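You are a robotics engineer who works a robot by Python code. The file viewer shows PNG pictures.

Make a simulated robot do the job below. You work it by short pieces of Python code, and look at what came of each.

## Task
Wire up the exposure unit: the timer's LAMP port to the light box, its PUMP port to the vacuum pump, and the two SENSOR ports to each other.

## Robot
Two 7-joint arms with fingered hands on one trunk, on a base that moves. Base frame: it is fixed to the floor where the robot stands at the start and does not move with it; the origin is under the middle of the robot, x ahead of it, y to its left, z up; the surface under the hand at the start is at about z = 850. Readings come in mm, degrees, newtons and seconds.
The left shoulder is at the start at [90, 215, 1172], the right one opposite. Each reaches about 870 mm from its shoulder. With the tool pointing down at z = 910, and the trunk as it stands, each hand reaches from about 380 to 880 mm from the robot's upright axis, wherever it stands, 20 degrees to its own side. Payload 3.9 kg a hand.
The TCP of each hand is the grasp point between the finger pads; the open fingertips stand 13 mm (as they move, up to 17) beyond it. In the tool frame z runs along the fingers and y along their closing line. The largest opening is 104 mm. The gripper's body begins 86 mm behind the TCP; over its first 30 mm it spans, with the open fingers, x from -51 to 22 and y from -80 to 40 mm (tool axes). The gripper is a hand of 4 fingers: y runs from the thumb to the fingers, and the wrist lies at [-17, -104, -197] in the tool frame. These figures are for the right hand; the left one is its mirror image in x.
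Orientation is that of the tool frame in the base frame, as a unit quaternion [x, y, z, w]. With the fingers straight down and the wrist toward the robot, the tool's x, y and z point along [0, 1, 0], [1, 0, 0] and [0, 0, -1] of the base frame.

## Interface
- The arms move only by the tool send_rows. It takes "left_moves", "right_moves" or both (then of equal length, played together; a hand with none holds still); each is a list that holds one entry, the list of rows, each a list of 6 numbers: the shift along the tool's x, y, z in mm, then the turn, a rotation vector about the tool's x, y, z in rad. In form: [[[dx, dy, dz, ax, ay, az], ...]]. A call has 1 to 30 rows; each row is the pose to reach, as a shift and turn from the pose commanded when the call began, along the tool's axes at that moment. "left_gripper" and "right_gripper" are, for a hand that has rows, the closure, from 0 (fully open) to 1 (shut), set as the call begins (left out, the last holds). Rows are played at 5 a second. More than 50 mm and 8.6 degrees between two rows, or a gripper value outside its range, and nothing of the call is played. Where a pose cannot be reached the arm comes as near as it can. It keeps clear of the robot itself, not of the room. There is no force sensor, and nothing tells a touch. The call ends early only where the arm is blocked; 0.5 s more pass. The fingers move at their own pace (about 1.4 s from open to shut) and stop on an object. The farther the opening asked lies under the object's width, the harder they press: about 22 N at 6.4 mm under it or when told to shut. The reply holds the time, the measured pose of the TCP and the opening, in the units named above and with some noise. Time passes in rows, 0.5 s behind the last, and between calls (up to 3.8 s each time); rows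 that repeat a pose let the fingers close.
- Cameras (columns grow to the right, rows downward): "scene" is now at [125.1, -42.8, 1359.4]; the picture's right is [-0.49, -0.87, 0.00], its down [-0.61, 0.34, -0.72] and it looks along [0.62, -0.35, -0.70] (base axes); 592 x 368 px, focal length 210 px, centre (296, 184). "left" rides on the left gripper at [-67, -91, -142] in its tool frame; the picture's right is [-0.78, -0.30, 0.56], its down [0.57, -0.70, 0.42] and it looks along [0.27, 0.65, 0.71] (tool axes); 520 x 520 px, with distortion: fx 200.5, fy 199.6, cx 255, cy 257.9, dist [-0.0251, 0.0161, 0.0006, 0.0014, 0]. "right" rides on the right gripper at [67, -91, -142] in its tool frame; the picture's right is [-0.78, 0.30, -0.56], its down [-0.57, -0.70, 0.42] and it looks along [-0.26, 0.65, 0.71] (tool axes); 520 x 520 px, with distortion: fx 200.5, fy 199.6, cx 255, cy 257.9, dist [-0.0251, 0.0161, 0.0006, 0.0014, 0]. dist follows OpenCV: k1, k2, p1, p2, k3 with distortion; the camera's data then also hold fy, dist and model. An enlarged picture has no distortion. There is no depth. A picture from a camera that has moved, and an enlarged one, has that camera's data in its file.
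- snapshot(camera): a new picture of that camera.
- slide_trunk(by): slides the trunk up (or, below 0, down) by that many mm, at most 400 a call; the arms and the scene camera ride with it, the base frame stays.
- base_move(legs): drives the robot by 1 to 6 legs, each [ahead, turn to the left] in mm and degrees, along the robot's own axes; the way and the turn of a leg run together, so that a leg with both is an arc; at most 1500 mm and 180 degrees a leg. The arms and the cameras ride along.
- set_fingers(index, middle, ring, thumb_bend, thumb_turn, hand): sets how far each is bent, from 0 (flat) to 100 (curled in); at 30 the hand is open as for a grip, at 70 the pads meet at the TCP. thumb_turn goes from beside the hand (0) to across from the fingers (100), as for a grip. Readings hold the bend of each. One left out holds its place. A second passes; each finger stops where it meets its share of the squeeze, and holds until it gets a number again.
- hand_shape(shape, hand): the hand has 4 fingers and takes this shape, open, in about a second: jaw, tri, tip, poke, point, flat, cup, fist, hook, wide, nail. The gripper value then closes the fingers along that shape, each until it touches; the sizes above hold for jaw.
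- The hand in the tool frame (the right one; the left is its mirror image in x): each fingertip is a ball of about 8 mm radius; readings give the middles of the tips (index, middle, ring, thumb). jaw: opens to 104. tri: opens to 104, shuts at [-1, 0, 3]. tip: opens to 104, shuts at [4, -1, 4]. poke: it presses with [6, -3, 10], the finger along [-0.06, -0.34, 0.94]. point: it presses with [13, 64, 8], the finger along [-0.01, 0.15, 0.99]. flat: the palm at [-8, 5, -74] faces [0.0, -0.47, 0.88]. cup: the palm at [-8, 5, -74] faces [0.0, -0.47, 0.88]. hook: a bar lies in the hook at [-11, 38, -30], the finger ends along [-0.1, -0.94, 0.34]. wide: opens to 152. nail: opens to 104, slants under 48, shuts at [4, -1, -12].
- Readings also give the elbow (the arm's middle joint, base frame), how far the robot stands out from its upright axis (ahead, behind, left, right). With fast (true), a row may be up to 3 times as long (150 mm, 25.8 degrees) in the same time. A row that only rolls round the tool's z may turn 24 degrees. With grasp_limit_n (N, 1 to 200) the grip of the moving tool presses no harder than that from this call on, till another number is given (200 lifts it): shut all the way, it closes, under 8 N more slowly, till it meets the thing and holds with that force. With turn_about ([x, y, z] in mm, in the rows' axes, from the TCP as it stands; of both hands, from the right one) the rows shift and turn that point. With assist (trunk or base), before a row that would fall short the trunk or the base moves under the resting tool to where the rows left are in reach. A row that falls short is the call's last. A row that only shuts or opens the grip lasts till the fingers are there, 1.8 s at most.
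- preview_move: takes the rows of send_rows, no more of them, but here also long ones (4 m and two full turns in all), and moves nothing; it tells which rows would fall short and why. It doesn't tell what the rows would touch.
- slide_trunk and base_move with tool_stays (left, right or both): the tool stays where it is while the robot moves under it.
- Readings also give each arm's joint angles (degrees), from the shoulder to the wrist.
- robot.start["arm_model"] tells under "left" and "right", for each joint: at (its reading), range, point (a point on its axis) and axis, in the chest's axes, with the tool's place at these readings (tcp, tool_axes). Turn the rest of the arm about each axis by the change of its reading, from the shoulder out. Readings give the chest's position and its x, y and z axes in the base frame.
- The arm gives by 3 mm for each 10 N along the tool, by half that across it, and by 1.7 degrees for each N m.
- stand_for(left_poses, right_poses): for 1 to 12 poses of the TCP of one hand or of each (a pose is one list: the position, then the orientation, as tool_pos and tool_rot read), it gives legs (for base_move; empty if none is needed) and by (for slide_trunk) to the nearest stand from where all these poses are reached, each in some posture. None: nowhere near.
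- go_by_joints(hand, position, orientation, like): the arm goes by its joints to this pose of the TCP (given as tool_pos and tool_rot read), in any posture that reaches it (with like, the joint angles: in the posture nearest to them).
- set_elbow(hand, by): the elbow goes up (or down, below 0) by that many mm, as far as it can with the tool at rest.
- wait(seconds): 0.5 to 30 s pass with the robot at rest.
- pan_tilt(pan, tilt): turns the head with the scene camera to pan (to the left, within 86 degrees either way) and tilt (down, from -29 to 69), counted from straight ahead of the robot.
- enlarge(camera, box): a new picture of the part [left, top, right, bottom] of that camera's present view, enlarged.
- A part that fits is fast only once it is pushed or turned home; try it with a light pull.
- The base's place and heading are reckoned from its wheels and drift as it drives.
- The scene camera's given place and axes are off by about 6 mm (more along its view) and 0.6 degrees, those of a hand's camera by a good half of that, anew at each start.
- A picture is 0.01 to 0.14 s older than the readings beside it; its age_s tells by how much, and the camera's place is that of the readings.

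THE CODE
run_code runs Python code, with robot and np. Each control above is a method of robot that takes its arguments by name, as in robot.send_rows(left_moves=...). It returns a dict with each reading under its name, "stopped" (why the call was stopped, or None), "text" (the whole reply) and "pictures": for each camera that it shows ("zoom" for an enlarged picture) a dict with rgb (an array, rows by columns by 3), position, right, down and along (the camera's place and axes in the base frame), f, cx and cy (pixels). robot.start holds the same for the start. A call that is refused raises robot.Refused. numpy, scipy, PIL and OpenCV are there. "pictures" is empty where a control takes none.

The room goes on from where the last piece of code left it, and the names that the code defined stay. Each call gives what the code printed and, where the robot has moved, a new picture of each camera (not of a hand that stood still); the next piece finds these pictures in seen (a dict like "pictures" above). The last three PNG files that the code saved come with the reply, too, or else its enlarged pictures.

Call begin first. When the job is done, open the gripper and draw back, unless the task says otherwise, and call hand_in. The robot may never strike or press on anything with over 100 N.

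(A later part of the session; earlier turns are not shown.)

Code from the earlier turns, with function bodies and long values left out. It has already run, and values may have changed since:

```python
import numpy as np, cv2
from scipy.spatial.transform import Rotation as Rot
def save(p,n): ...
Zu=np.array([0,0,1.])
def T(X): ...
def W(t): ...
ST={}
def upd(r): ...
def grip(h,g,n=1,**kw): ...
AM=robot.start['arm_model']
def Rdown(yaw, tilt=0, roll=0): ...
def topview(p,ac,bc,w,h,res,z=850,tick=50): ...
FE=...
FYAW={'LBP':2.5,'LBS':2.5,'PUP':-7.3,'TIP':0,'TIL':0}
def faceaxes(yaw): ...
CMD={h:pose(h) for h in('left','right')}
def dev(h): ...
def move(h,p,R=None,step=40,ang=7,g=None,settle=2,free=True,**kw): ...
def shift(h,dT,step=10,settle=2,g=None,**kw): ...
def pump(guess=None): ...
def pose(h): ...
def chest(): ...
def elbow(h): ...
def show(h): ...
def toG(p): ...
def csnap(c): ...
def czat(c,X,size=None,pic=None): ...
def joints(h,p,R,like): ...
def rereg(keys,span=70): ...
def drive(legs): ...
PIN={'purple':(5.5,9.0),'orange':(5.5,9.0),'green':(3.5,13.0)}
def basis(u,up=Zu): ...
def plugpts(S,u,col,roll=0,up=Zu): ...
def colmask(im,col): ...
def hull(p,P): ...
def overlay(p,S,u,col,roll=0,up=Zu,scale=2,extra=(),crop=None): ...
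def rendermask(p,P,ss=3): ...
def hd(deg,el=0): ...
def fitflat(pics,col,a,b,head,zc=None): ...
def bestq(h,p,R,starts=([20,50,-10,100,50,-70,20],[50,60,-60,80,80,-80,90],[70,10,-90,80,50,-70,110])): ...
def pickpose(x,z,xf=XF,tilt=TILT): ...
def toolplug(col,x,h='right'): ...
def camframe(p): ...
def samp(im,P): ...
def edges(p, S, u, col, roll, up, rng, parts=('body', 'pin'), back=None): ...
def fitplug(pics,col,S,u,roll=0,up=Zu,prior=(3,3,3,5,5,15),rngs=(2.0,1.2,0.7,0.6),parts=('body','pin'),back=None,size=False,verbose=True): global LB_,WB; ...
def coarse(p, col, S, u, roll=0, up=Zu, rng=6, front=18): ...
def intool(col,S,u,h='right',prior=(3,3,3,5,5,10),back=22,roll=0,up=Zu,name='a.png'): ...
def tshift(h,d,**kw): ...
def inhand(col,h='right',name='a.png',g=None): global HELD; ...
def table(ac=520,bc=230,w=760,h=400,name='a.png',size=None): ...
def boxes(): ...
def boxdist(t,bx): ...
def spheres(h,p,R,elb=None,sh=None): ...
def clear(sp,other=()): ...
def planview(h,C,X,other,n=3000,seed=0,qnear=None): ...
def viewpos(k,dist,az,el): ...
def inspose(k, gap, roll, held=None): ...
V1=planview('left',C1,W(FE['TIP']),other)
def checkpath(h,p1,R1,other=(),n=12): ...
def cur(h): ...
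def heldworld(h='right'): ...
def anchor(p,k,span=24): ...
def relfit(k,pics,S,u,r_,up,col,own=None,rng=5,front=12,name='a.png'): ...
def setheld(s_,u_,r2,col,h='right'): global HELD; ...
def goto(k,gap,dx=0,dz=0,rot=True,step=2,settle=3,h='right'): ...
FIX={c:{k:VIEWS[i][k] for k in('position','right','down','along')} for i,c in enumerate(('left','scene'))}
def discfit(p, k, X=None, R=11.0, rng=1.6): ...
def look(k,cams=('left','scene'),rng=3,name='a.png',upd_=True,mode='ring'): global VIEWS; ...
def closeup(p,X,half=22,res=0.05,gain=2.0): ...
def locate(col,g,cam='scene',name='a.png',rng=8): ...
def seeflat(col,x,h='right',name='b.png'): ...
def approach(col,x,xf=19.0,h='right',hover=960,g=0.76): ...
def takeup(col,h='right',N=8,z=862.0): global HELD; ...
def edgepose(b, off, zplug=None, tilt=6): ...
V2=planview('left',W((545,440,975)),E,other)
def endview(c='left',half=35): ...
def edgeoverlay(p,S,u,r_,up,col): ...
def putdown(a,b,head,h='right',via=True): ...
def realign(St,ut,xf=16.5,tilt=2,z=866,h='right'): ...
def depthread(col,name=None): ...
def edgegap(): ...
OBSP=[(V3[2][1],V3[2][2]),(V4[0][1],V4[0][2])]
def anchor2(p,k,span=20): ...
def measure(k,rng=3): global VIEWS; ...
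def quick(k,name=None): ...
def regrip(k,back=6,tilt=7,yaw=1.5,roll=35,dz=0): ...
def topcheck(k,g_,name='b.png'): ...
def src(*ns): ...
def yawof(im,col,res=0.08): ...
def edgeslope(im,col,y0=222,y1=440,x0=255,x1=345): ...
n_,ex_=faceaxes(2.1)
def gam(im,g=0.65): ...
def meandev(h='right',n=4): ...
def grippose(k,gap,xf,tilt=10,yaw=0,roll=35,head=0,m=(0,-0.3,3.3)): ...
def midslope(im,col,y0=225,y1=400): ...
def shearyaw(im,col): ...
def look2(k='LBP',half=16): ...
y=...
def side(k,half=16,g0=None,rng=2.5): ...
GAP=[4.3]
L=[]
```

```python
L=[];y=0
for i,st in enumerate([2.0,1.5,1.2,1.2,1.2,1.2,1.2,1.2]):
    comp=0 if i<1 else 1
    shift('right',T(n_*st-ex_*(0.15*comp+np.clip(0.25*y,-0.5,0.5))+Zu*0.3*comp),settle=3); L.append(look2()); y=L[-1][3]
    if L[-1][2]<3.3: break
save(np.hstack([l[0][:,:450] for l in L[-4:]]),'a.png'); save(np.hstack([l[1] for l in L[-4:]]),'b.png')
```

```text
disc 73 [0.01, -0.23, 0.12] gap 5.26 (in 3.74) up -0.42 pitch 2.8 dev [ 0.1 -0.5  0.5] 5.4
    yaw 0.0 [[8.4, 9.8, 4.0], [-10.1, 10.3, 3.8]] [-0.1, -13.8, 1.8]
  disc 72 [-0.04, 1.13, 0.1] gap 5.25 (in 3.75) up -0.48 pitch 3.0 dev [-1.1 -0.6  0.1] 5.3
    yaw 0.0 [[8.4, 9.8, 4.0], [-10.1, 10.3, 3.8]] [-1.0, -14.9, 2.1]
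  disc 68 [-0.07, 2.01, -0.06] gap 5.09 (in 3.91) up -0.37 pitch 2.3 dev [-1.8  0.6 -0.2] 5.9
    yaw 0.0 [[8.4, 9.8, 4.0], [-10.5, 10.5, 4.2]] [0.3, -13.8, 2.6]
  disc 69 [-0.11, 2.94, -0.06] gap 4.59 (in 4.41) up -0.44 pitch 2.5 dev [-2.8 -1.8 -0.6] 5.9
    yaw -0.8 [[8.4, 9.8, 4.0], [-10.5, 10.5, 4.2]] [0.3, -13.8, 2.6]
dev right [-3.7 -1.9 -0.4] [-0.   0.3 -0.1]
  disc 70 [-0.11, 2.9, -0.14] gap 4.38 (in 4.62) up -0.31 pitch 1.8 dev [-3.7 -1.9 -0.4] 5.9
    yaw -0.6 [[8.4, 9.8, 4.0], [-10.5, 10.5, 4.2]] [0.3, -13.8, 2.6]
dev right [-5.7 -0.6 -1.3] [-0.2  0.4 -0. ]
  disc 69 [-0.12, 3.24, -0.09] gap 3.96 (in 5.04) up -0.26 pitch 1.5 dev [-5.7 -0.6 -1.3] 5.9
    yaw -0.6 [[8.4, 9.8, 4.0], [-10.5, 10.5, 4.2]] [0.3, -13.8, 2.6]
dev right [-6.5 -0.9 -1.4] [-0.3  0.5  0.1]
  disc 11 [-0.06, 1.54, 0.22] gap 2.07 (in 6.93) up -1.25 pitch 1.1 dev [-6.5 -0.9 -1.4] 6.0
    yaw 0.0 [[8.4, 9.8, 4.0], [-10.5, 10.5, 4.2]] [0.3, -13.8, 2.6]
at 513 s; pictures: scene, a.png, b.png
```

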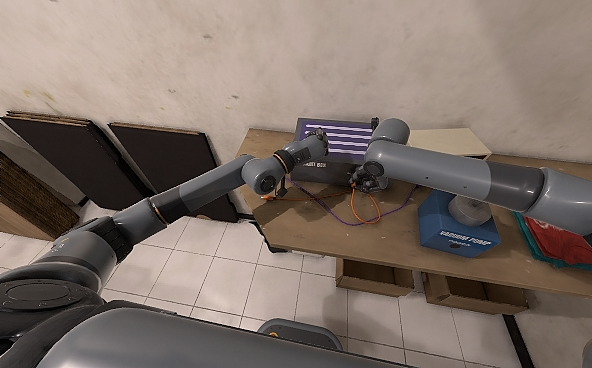

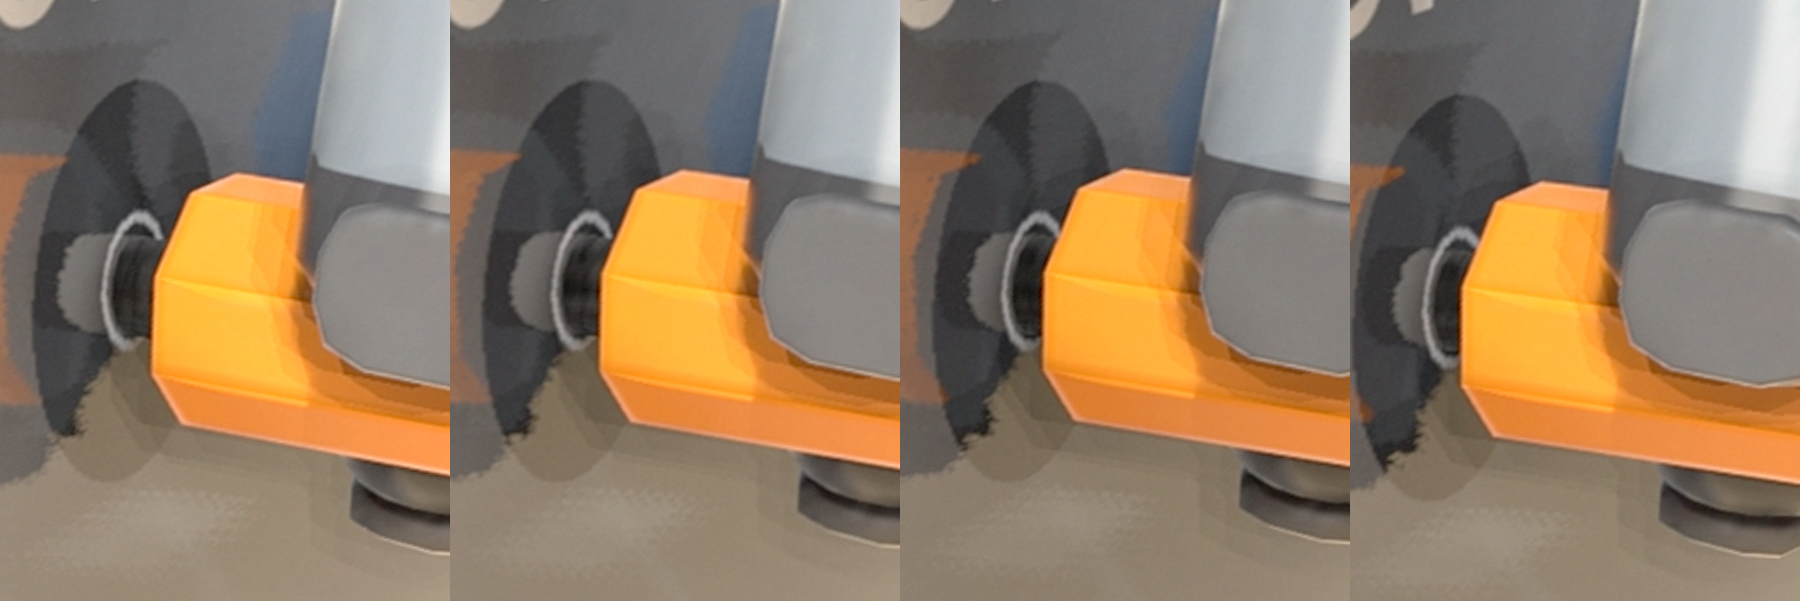

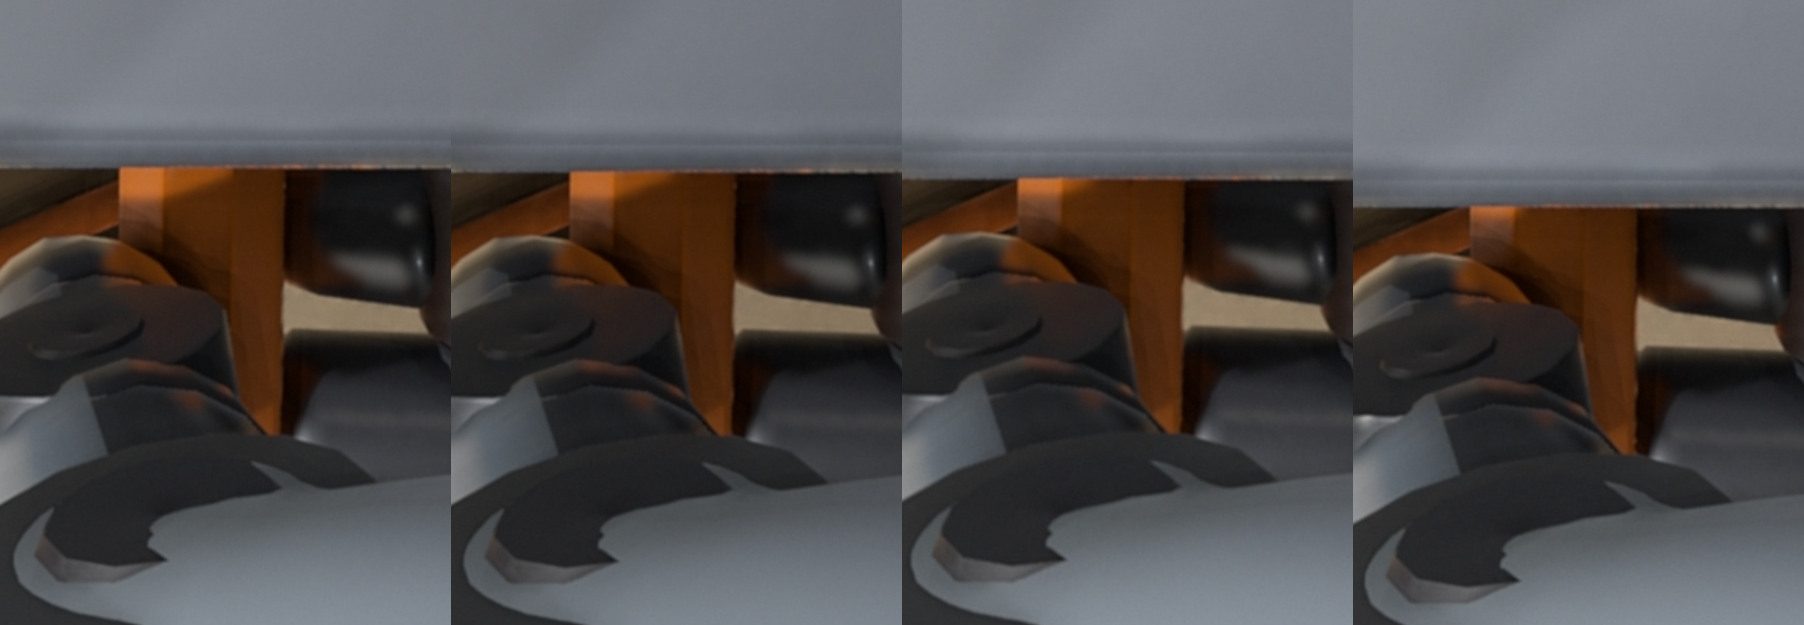

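```python
DOFF=[W((-0.12,3.8,-0.1))]
def side(k,half=16,g0=None,rng=2.0):
    S,u,r_,up,col=heldworld(); n,ex=faceaxes(FYAW[k]); p=czat('left',W(FE[k])-n*12); q=dict(p); q.update(FIX['left']); p0=q['position'].copy()
    bst=None
    for e in (0,1.5,-1.5,3,-3):
        q['position']=p0-DOFF[0]+ex*e; d,m=discfit(q,k)
        if bst is None or m>bst[0]+3: bst=(m,DOFF[0]-ex*e+d)
        if m>55: break
    m,d=bst
    if m>20: DOFF[0]=d
    q['position']=p0-DOFF[0]
    g0=GAP[0] if g0 is None else g0; S=W(FE[k])-n*g0
    s1=coarse(q,col,S,n,r_,up,rng=rng,front=6); s_,u_,r2=fitplug([q],col,s1,n,r_,up,prior=(3,3,3,0.5,3,5),rngs=(1.2,0.7,0.6),parts=('body',),verbose=False)
    o=q['position']; dd=s_-o; s2=o+dd*((W(FE[k])-o)@ex)/(dd@ex); e=s2-W(FE[k]); GAP[0]=-e@n
    print('  disc',m,np.round(T(d),2).tolist(),'gap %.2f (in %.2f) up %.2f pitch %.1f'%(-e@n,PIN[col][1]+e@n,e[2],np.degrees(u_[2])),'dev',dev('right')[0],ST['right_gripper_width'])
    return -e@n,closeup(q,W(FE[k])-n*10,half=half,res=half/300,gain=2.2)
GAP=[3.6]; L=[look2()]; y=L[-1][3]
for i in range(4):
    shift('right',T(n_*1.0-ex_*(np.clip(0.25*y,-0.5,0.5))+Zu*0.15),settle=3); L.append(look2()); y=L[-1][3]
    if -dev('right')[0][0]>9: break
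save(np.hstack([l[0][:,:450] for l in L[-4:]]),'a.png'); save(np.hstack([l[1] for l in L[-4:]]),'b.png')
```

```text
disc 65 [-0.1, 3.32, -0.14] gap 3.72 (in 5.28) up -0.17 pitch 1.1 dev [-6.5 -0.9 -1.4] 6.0
    yaw 0.0 [[8.4, 9.8, 4.0], [-10.5, 10.5, 4.2]] [0.3, -13.8, 2.6]
dev right [-4.8 -0.4 -1.1] [-0.2  0.3  0.1]
  disc 65 [-0.07, 2.42, -0.15] gap 0.71 (in 8.29) up 0.08 pitch -0.1 dev [-4.8 -0.4 -1.1] 6.0
    yaw -0.8 [[8.4, 9.8, 4.0], [-10.5, 10.5, 4.2]] [1.1, -14.0, 3.3]
dev right [-4.1 -0.7 -1.4] [-0.2  0.3  0.1]
  disc 65 [-0.07, 2.36, -0.09] gap -0.81 (in 9.81) up 0.03 pitch -0.3 dev [-4.1 -0.7 -1.4] 6.0
    yaw 8.0 [[8.4, 9.8, 4.0], [-10.5, 10.5, 4.2]] [1.1, -14.0, 3.3]
dev right [-5.  -1.1 -1.4] [-0.1  0.4  0.1]
  disc 66 [-0.08, 2.75, -0.07] gap -3.08 (in 12.08) up 0.08 pitch -0.3 dev [-5.  -1.1 -1.4] 6.0
    yaw 8.0 [[8.4, 9.8, 4.0], [-10.5, 10.5, 4.2]] [1.1, -14.0, 3.3]
dev right [-5.8 -1.5 -1.7] [-0.1  0.5  0.1]
  disc 64 [-0.11, 3.47, -0.07] gap -3.85 (in 12.85) up 0.03 pitch -0.2 dev [-5.8 -1.5 -1.7] 6.0
    yaw 8.0 [[8.4, 9.8, 4.0], [-10.5, 10.5, 4.2]] [-0.2, -14.2, 2.8]
at 517 s; pictures: scene, right, a.png, b.png
```

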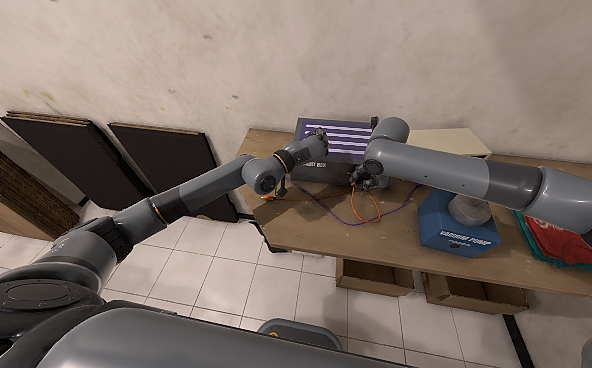

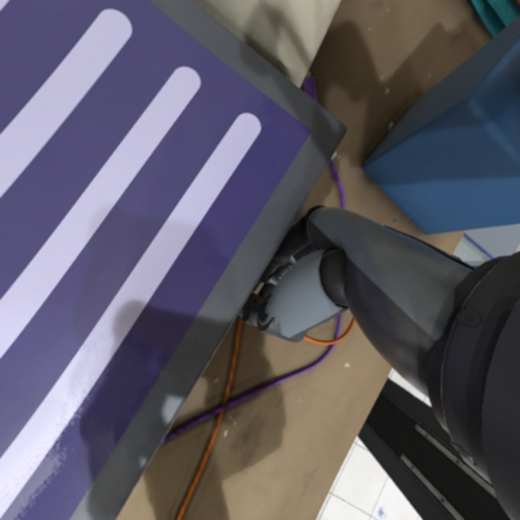

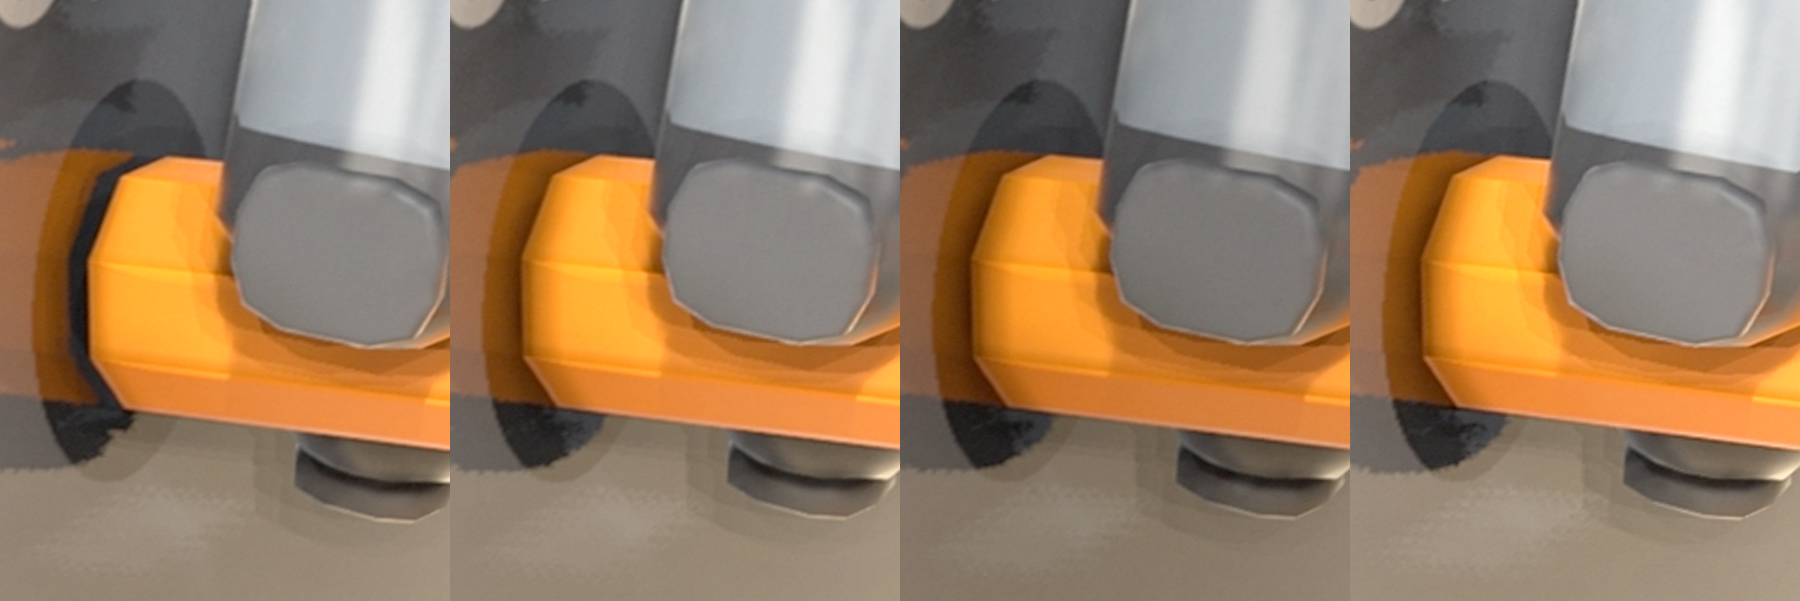

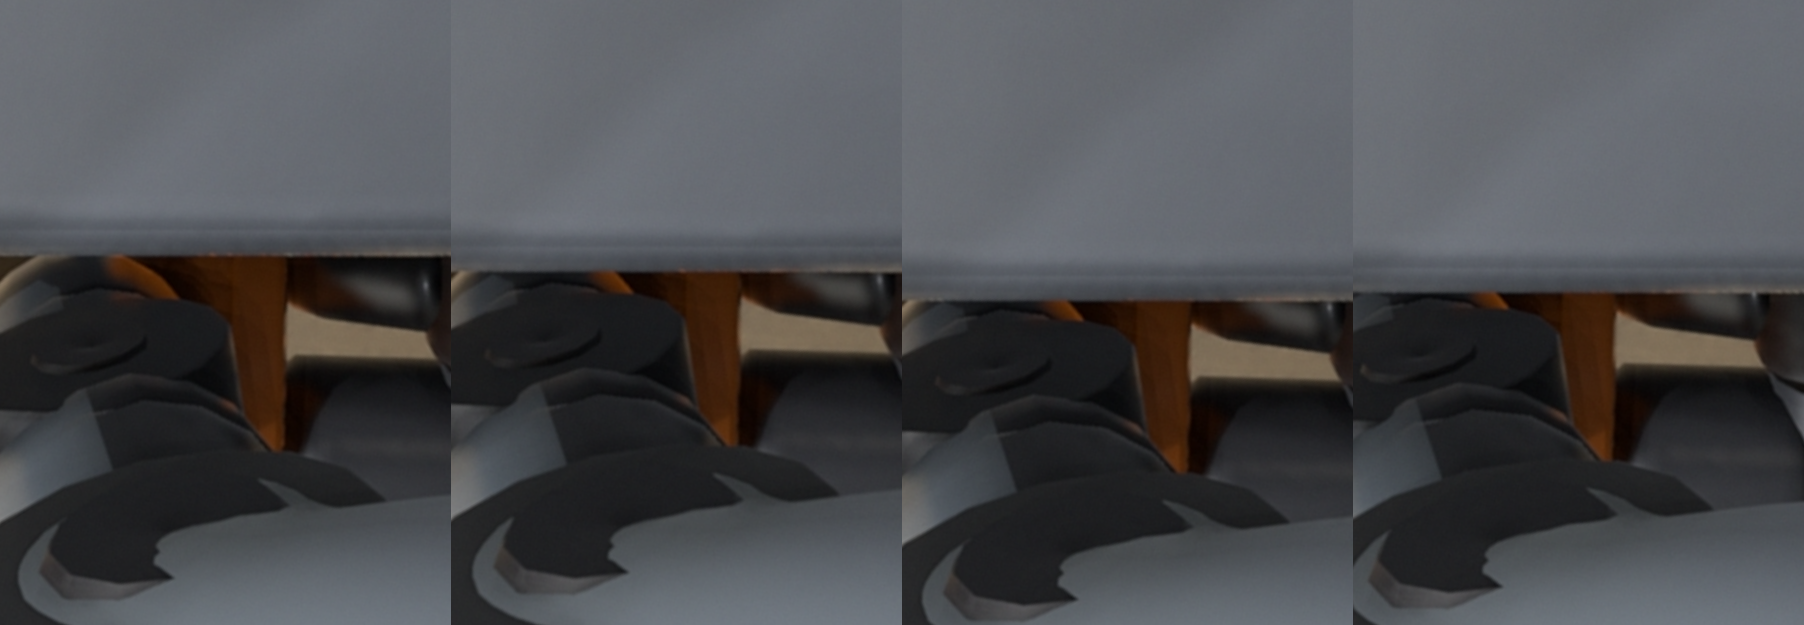

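```python
def sidepic(k,half=16):
    n,ex=faceaxes(FYAW[k]); p=czat('left',W(FE[k])-n*12); q=dict(p); q.update(FIX['left']); p0=q['position'].copy(); bst=None
    for e in (0,1.5,-1.5,3,-3):
        q['position']=p0-DOFF[0]+ex*e; d,m=discfit(q,k)
        if bst is None or m>bst[0]+3: bst=(m,DOFF[0]-ex*e+d)
        if m>55: break
    m,d=bst
    if m>20: DOFF[0]=d
    q['position']=p0-DOFF[0]; print('  disc',m,np.round(T(d),2).tolist(),'dev',dev('right')[0],ST['right_gripper_width'])
    return closeup(q,W(FE[k])-n*10,half=half,res=half/300,gain=2.2)
ims=[]
shift('right',T(-n_*5.5+ex_*1.0-Zu*1.0),step=1.5,settle=3); ims.append(sidepic('LBP'))
shift('right',T(-n_*2.2),step=1.5,settle=3); ims.append(sidepic('LBP'))
shift('right',T(n_*2.2),step=1.5,settle=3)
grip('right',0.78,n=5); ims.append(sidepic('LBP'))
save(np.hstack([i[:,:450] for i in ims]),'a.png')
```

```text
disc 68 [0.01, 0.32, -0.03] dev [-0.8 -0.5 -0.4] 6.1
  disc 69 [0.06, -1.08, 0.12] dev [ 1.9 -1.8  1.3] 6.2
  disc 72 [0.01, 0.29, 0.11] dev [-0.7  1.   0.8] 23.9
at 522 s; pictures: scene, right, a.png
```

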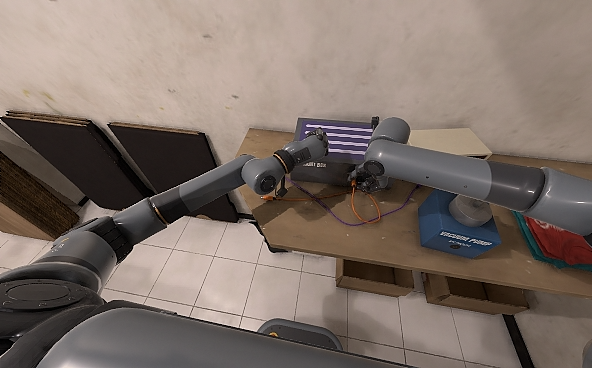

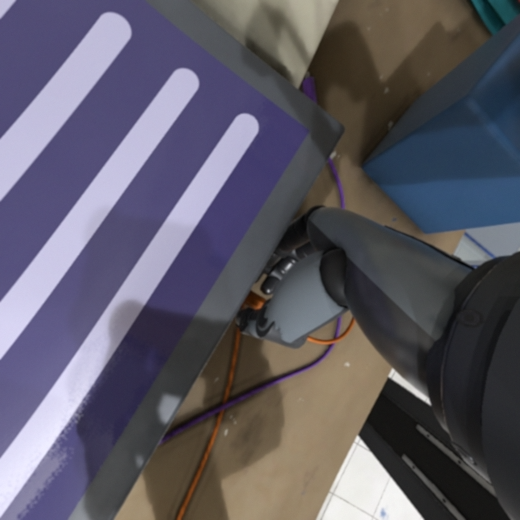

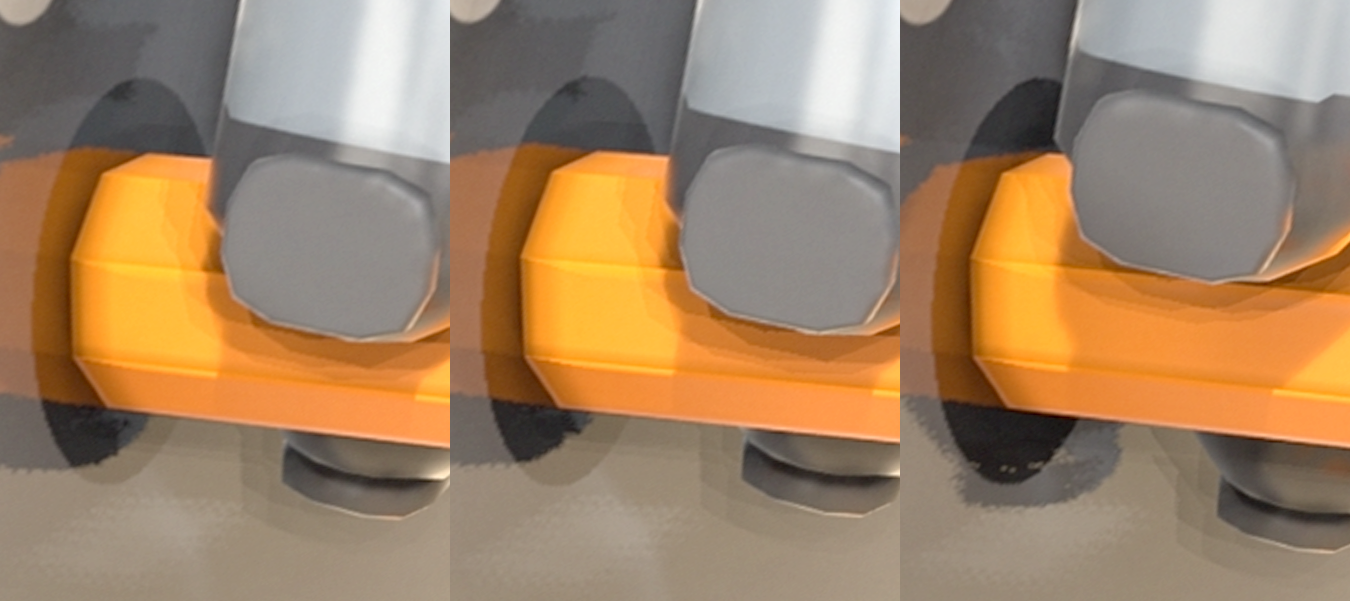

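```python
R=CMD['right'][1]
move('right',CMD['right'][0]-R[:,2]*25-n_*3,None,step=8,settle=0)
move('right',CMD['right'][0]-R[:,2]*30-n_*20+Zu*40,None,step=15,settle=2)
print(T(OBSP[0][0]),T(OBSP[1][0])); show('left'); show('right')
move('right',CMD['right'][0]+W((-100,-120,70)),None,step=30,settle=2)
table(520,200,800,440)
```

```text
[ 622.6  273.1 1026.7] [ 692.3  241.7 1000.8]
left T [ 624.9  272.1 1025.8] x [0.193, 0.394, 0.899] z [0.979, -0.135, -0.151] w 0.2 q [25.8, 46.6, -40.4, 100.9, -116.0, -7.9, 102.7] elb [ 218.1  658.7 1032.9]
right T [542.2 109.5 986.7] x [0.992, -0.019, 0.125] z [0.113, 0.574, -0.811] w 23.9 q [70.7, 70.1, -70.6, 121.5, 81.6, -82.3, 157.8] elb [ 274.9 -187.2 1236.7]
at 527 s; pictures: scene, right, a.png
```

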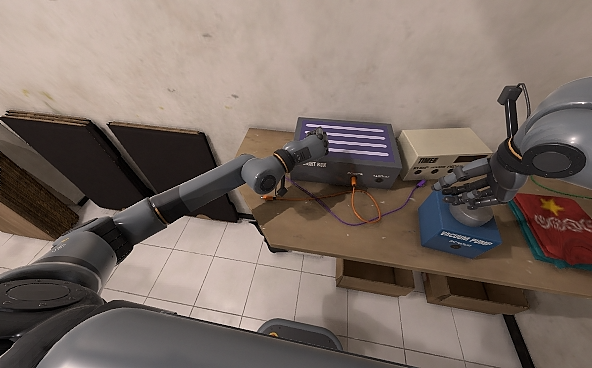

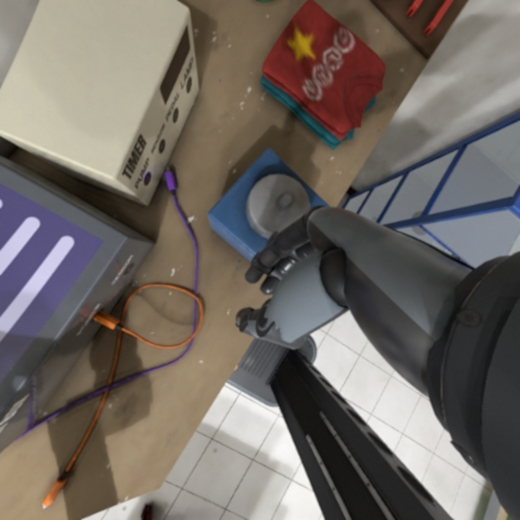

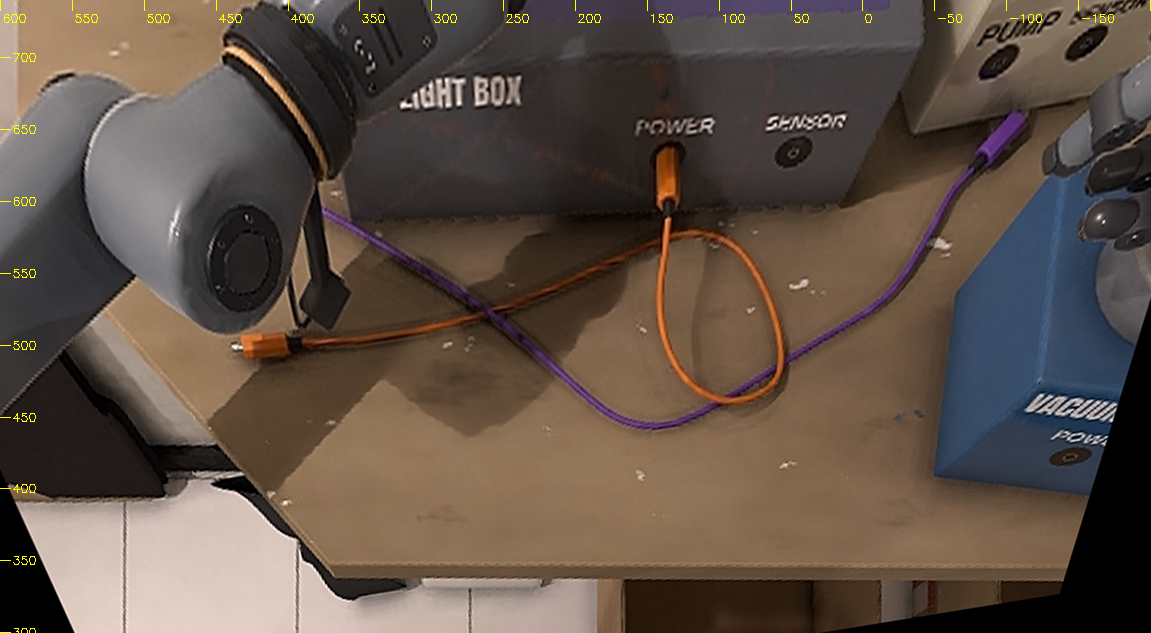

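```python
print(AM['left']['range'],AM['right']['range']); print(ST['chest position'],T(chest()[0]), {k:v for k,v in ST.items() if 'out' in k})
print(T(V2[2][1]),V2[2][3].round(), [ (T(v[1]).round().tolist()) for v in V1[:3]])
pump()
for t,R in [((450,640,1120),CMD['left'][1]),((480,700,1080),Rdown(0,0,30)),((420,720,1080),Rdown(10,0,40)),((450,650,1100),Rot.from_euler('z',35,degrees=True).as_matrix()@CMD['left'][1])]:
    print(t,checkpath('left',W(t),R,cur('right')))
p,R=pickpose((632,437,40),900,17.5,2); print(bestq('right',p,R))
p,R=pickpose((496,427,100),900,17.5,2); print(bestq('right',p,R)); show('right')
```

```text
[[-66.0, 170.0], [-23.0, 147.0], [-147.0, 147.0], [2.0, 144.0], [-164.0, 164.0], [-115.0, 115.0], [-172.0, 172.0]] [[-66.0, 170.0], [-23.0, 147.0], [-147.0, 147.0], [2.0, 144.0], [-164.0, 164.0], [-115.0, 115.0], [-172.0, 172.0]]
[101.7, 236.4, 1212.3] [   1.   253.7 1212.3] {'stands out': [616.0, 236.0, 489.0, 571.0], "left joints allow a turn about the tool's z of": [160.0, -130.0], 'left hand out of reach, approached as far as the arm can': 'row 1', "right joints allow a turn about the tool's z of": [40.0, 0.0]}
[ 692.2  354.  1021.8] [ 24.  43. -32.  90. -47.  14.  31.] [[646.0, 55.0, 1011.0], [650.0, 79.0, 1006.0], [644.0, 61.0, 1019.0]]
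pump face [ 397.6 -109.8   -7.1] 0.98 centre [ 461.1 -117.7] moved [-81.7   4. ]
(450, 640, 1120) [ 42. 280.  12.   0.]
(480, 700, 1080) [ 43. 280.   0.  16.]
(420, 720, 1080) [ 44. 279.   0.  55.]
(450, 650, 1100) [ 41. 278.   4.   0.]
(np.float64(5.357968645140755), 7.366408283360215e-08, array([  93.2,  -23. , -109.1,   23.6,   83.3,  -82.4,  119.5]))
(np.float64(0.0005639015456056241), 39.71430165798208, array([ 75.7,  20.3, -89.9, 101.5,  35. , -75.3,  98.6]))
right T [ 443.2   -8.6 1056.9] x [0.992, -0.019, 0.125] z [0.113, 0.574, -0.811] w 23.9 q [67.5, 107.2, -60.4, 141.6, 99.2, -77.9, 143.3] elb [ 114.5 -244.1 1313. ]
at 527 s; pictures: 1311_zoom.png
```

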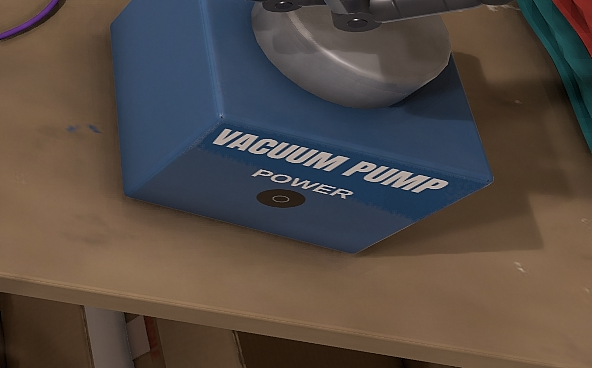

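```python
move('left',W((450,640,1120)),None,step=35)
p,R=pickpose((470,200,60),1040,17.5,2); print(checkpath('right',p,R,cur('left')))
move('right',p,R,step=35); show('right')
drive([[0,20]])
upd(robot.pan_tilt(pan=-5,tilt=52)); 
rereg(['s1','s2','s3','s4','s5','s7','s8','LBS','TIP','s13'])
p,R=pickpose((632,437,40),900,17.5,2); print(bestq('right',p,R))
table(520,250,700,400)
```

```text
[ 56. 284.   0.   0.]
right T [ 460.6  182.3 1041.3] x [0.5, 0.865, 0.038] z [0.019, 0.033, -0.999] w 23.9 q [75.7, 56.4, -72.5, 139.7, 55.4, -107.5, 124.6] elb [ 324.7 -135.3 1225.7]
[100.3, 234.5, -2.9] [   1.   254.3 1214.5]
s1 0.99 [-0.6 -1.8  0. ]; s2 0.93 [-0.7 -1.5  0. ]; s3 0.98 [-0.7 -1.6  0. ]; s4 1.0 [-0.4 -1.3  0. ]; s7 0.96 [-0.5 -1.5  0. ]; s8 0.31 [8.2 9.9 0. ]; LBS 0.9 [-0.6 -1.5  0. ]; TIP 0.9 [-0.7 -1.9  0. ]; s13 0.42 [-0.6 -1.5  0. ]; 
rot 0.05 res [0.2 0.2 0.1 0.2 0.1 0.2 0.2]
chest [   1.4  255.4 1214.5] heading 19.5
(np.float64(0.0024980745814132785), 26.385401767320346, array([  91.5,   22.1, -104.2,   75.5,   76.3,  -88.6,  144.6]))
at 537 s; pictures: scene, right, left, a.png
```

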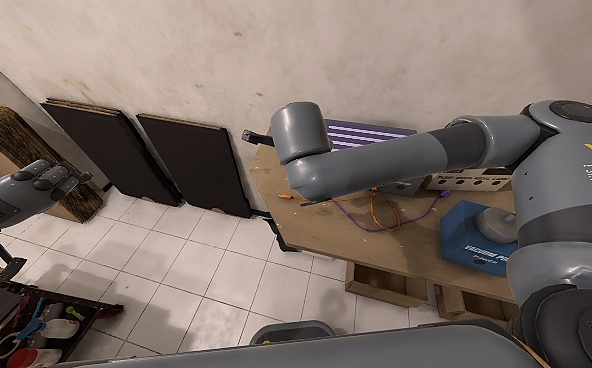

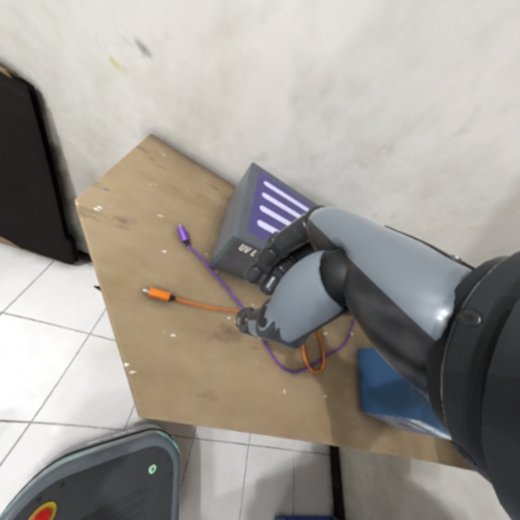

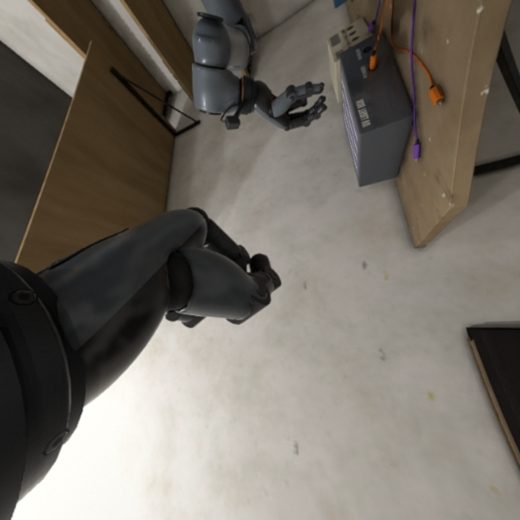

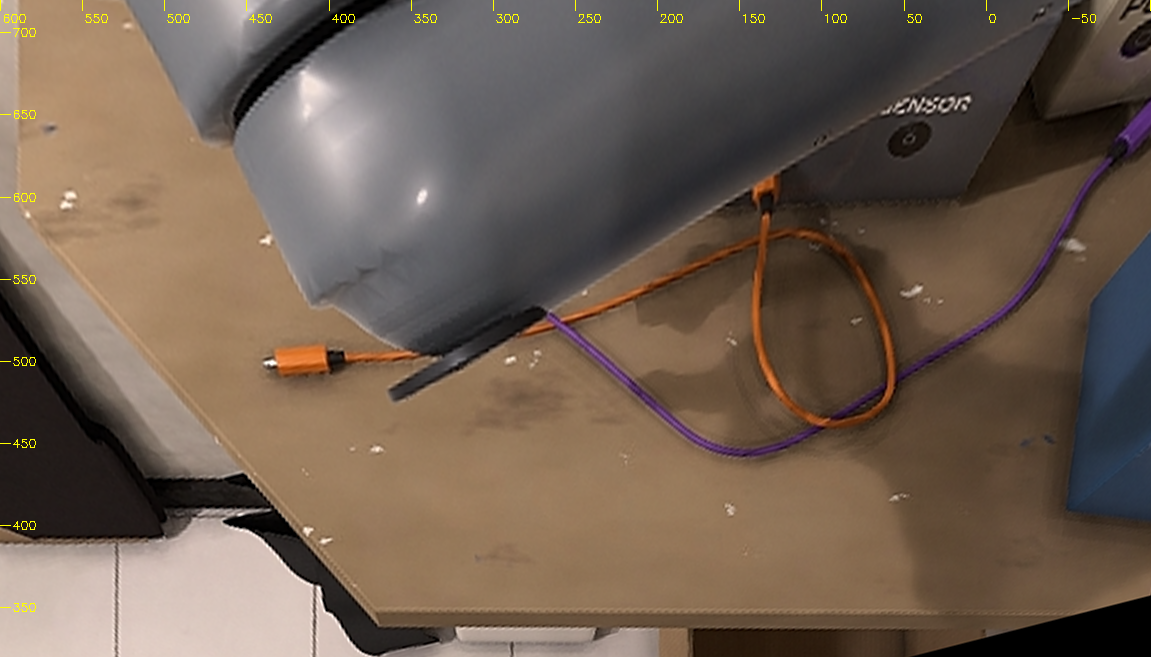

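```python
p,R=pickpose((600,450,50),1010,17.5,2); print(checkpath('right',p,R,cur('left')))
move('right',p,R,step=30,settle=3); show('right')
x=locate('purple',(632,437,40),cam='right',name='b.png')
pc=csnap('right'); z=czat('right',W((620,400,860)),size=200)
save(np.hstack([topview(z,620,410,240,240,0.4,851,20),topview(czat('right',W((620,360,962)),size=300),620,410,240,240,0.4,962,20)]),'a.png')
```

```text
[ 59. 264.   5.   0.]
right T [ 587.2  439.7 1009.1] x [0.641, 0.767, 0.036] z [0.025, 0.026, -0.999] w 23.9 q [87.7, 30.4, -83.7, 90.1, 64.6, -104.8, 135.7] elb [ 443.1  139.6 1240.6]
 fit n [133] med 0.05 
purple at [632.4 432.2  39.1]
at 539 s; pictures: scene, right, b.png, a.png
```

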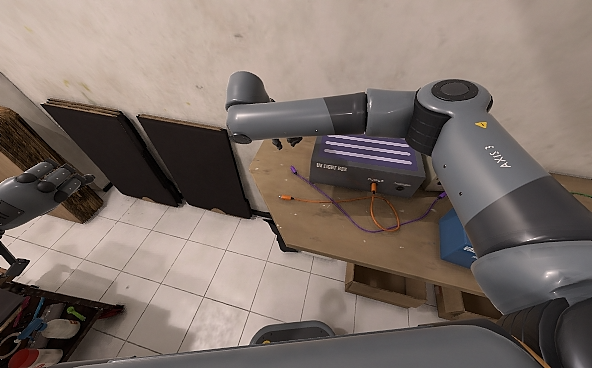

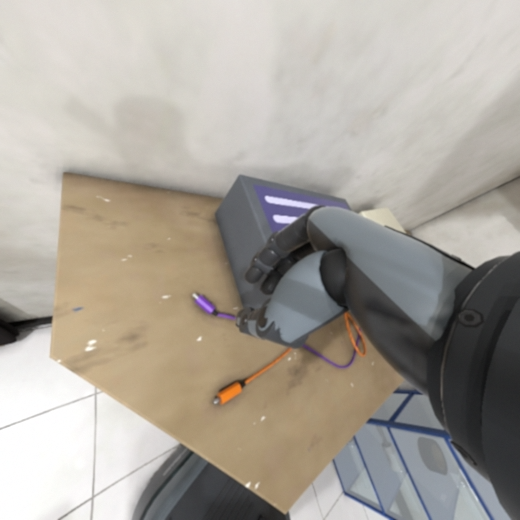

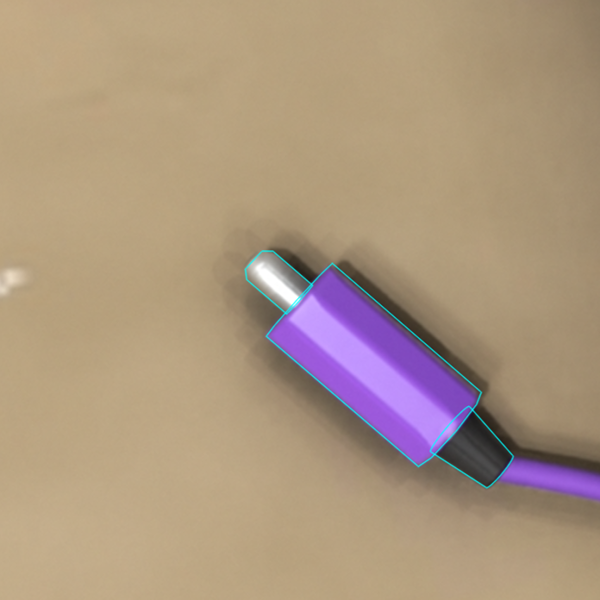

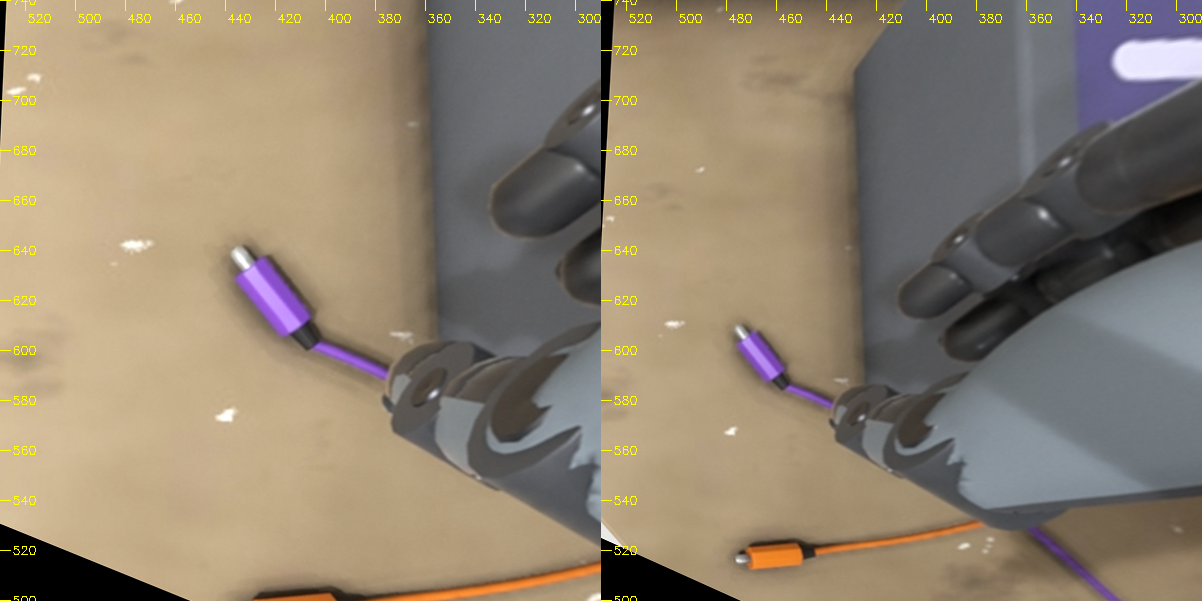

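```python
xg=np.array([x[0]+0.5,x[1]-0.5,30.0])
p,R=pickpose(xg,975,15,2); p=p+hd(120)*1.5; print(checkpath('right',p,R,cur('left')))
move('right',p,R,step=20,g=0.75,settle=2)
for z in (930,900,880):
    move('right',np.r_[p[:2],z],R,step=10,settle=2,free=False); print(z,dev('right'))
St,ut=seeflat('purple',x)
pc=czat('right',W((610,380,900)),size=300); save(gam(pc['rgb'],0.8),'a.png'); show('right')
```

```text
[ 30. 263.   7.   0.]
930 (array([ 0.1, -1.7, -2. ]), array([-0.1, -0. , -0.2]))
900 (array([ 0.2, -1.2, -0.6]), array([-0.1, -0. , -0.2]))
880 (array([-0.1,  1. , -0.8]), array([-0.2,  0.1, -0.2]))
 fit n [110] med 0.12 
in tool [14.9  0.4 24. ] [0.989, -0.142, 0.032] xf 15.5
right T [619.  426.5 879.2] x [0.867, 0.497, 0.032] z [0.029, 0.014, -0.999] w 25.9 q [78.4, 15.9, -88.8, 63.1, 63.8, -99.9, 145.5] elb [ 418.6  191.6 1166.7]
at 544 s; pictures: scene, right, b.png, a.png
```

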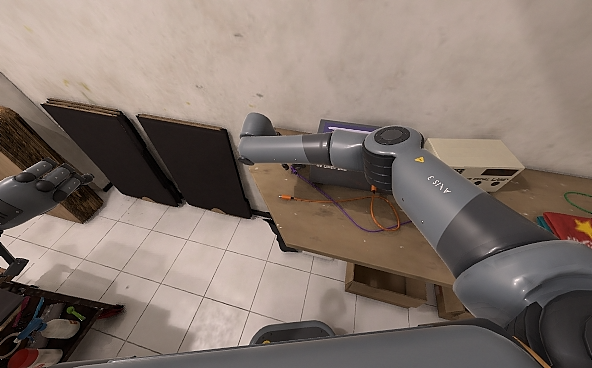

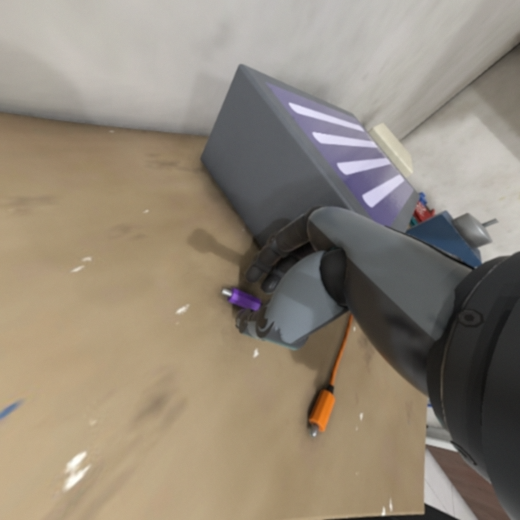

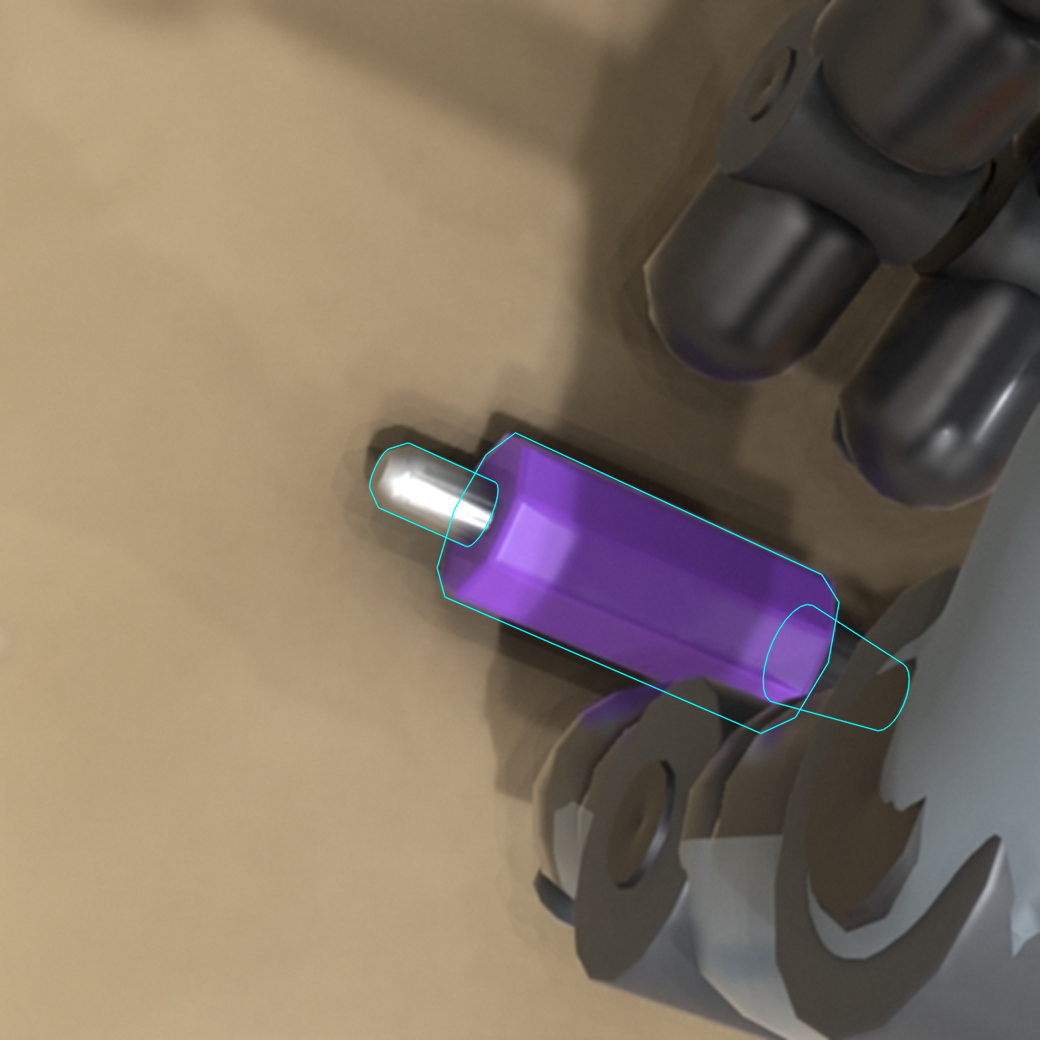

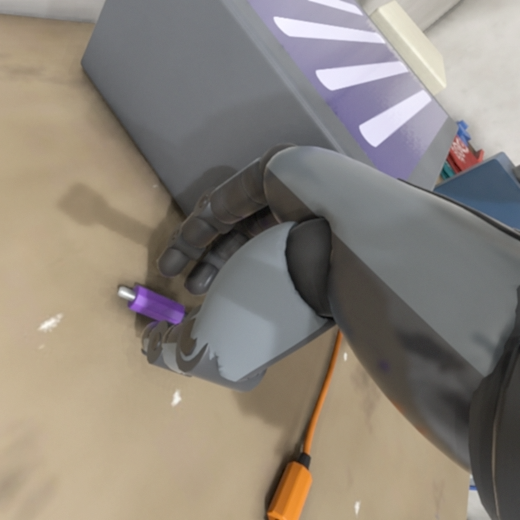

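```python
p,R=CMD['right']; S=T(p+R@St); print(S)
p2,R2=pickpose((S[0],S[1],33),866,16.5,2); p2=p2+hd(-57)*0.5; move('right',p2,R2,step=4,ang=2,settle=2,free=False); print(dev('right'))
St,ut=seeflat('purple',(S[0],S[1],38))
takeup('purple',N=5,z=861.5)
```

```text
[632.9 433.  856.5]
(array([ 0.9, -0.3, -2.4]), array([-0.1, -0.2, -0.3]))
 fit n [120] med 0.10 
in tool [15.7 -1.7 10.5] [0.992, -0.117, 0.037] xf 16.2
[ 0.2 -1.5  1.1]
[[7.6, 7.7, 5.2], [-11.2, 10.9, 4.0], [-30.8, -6.9, -58.2], [0.2, -17.1, 3.9]] 3.1
[[7.6, 7.7, 5.2], [-11.2, 10.9, 4.0], [-29.9, -6.1, -62.7], [-0.1, -16.3, 3.0]] 4.7
 fit n [66] med 0.07 
plug in tool [13.1 -2.4 15.4] [0.991, -0.126, 0.036] xf 13.8 roll -4
at 550 s; pictures: scene, right, b.png
```

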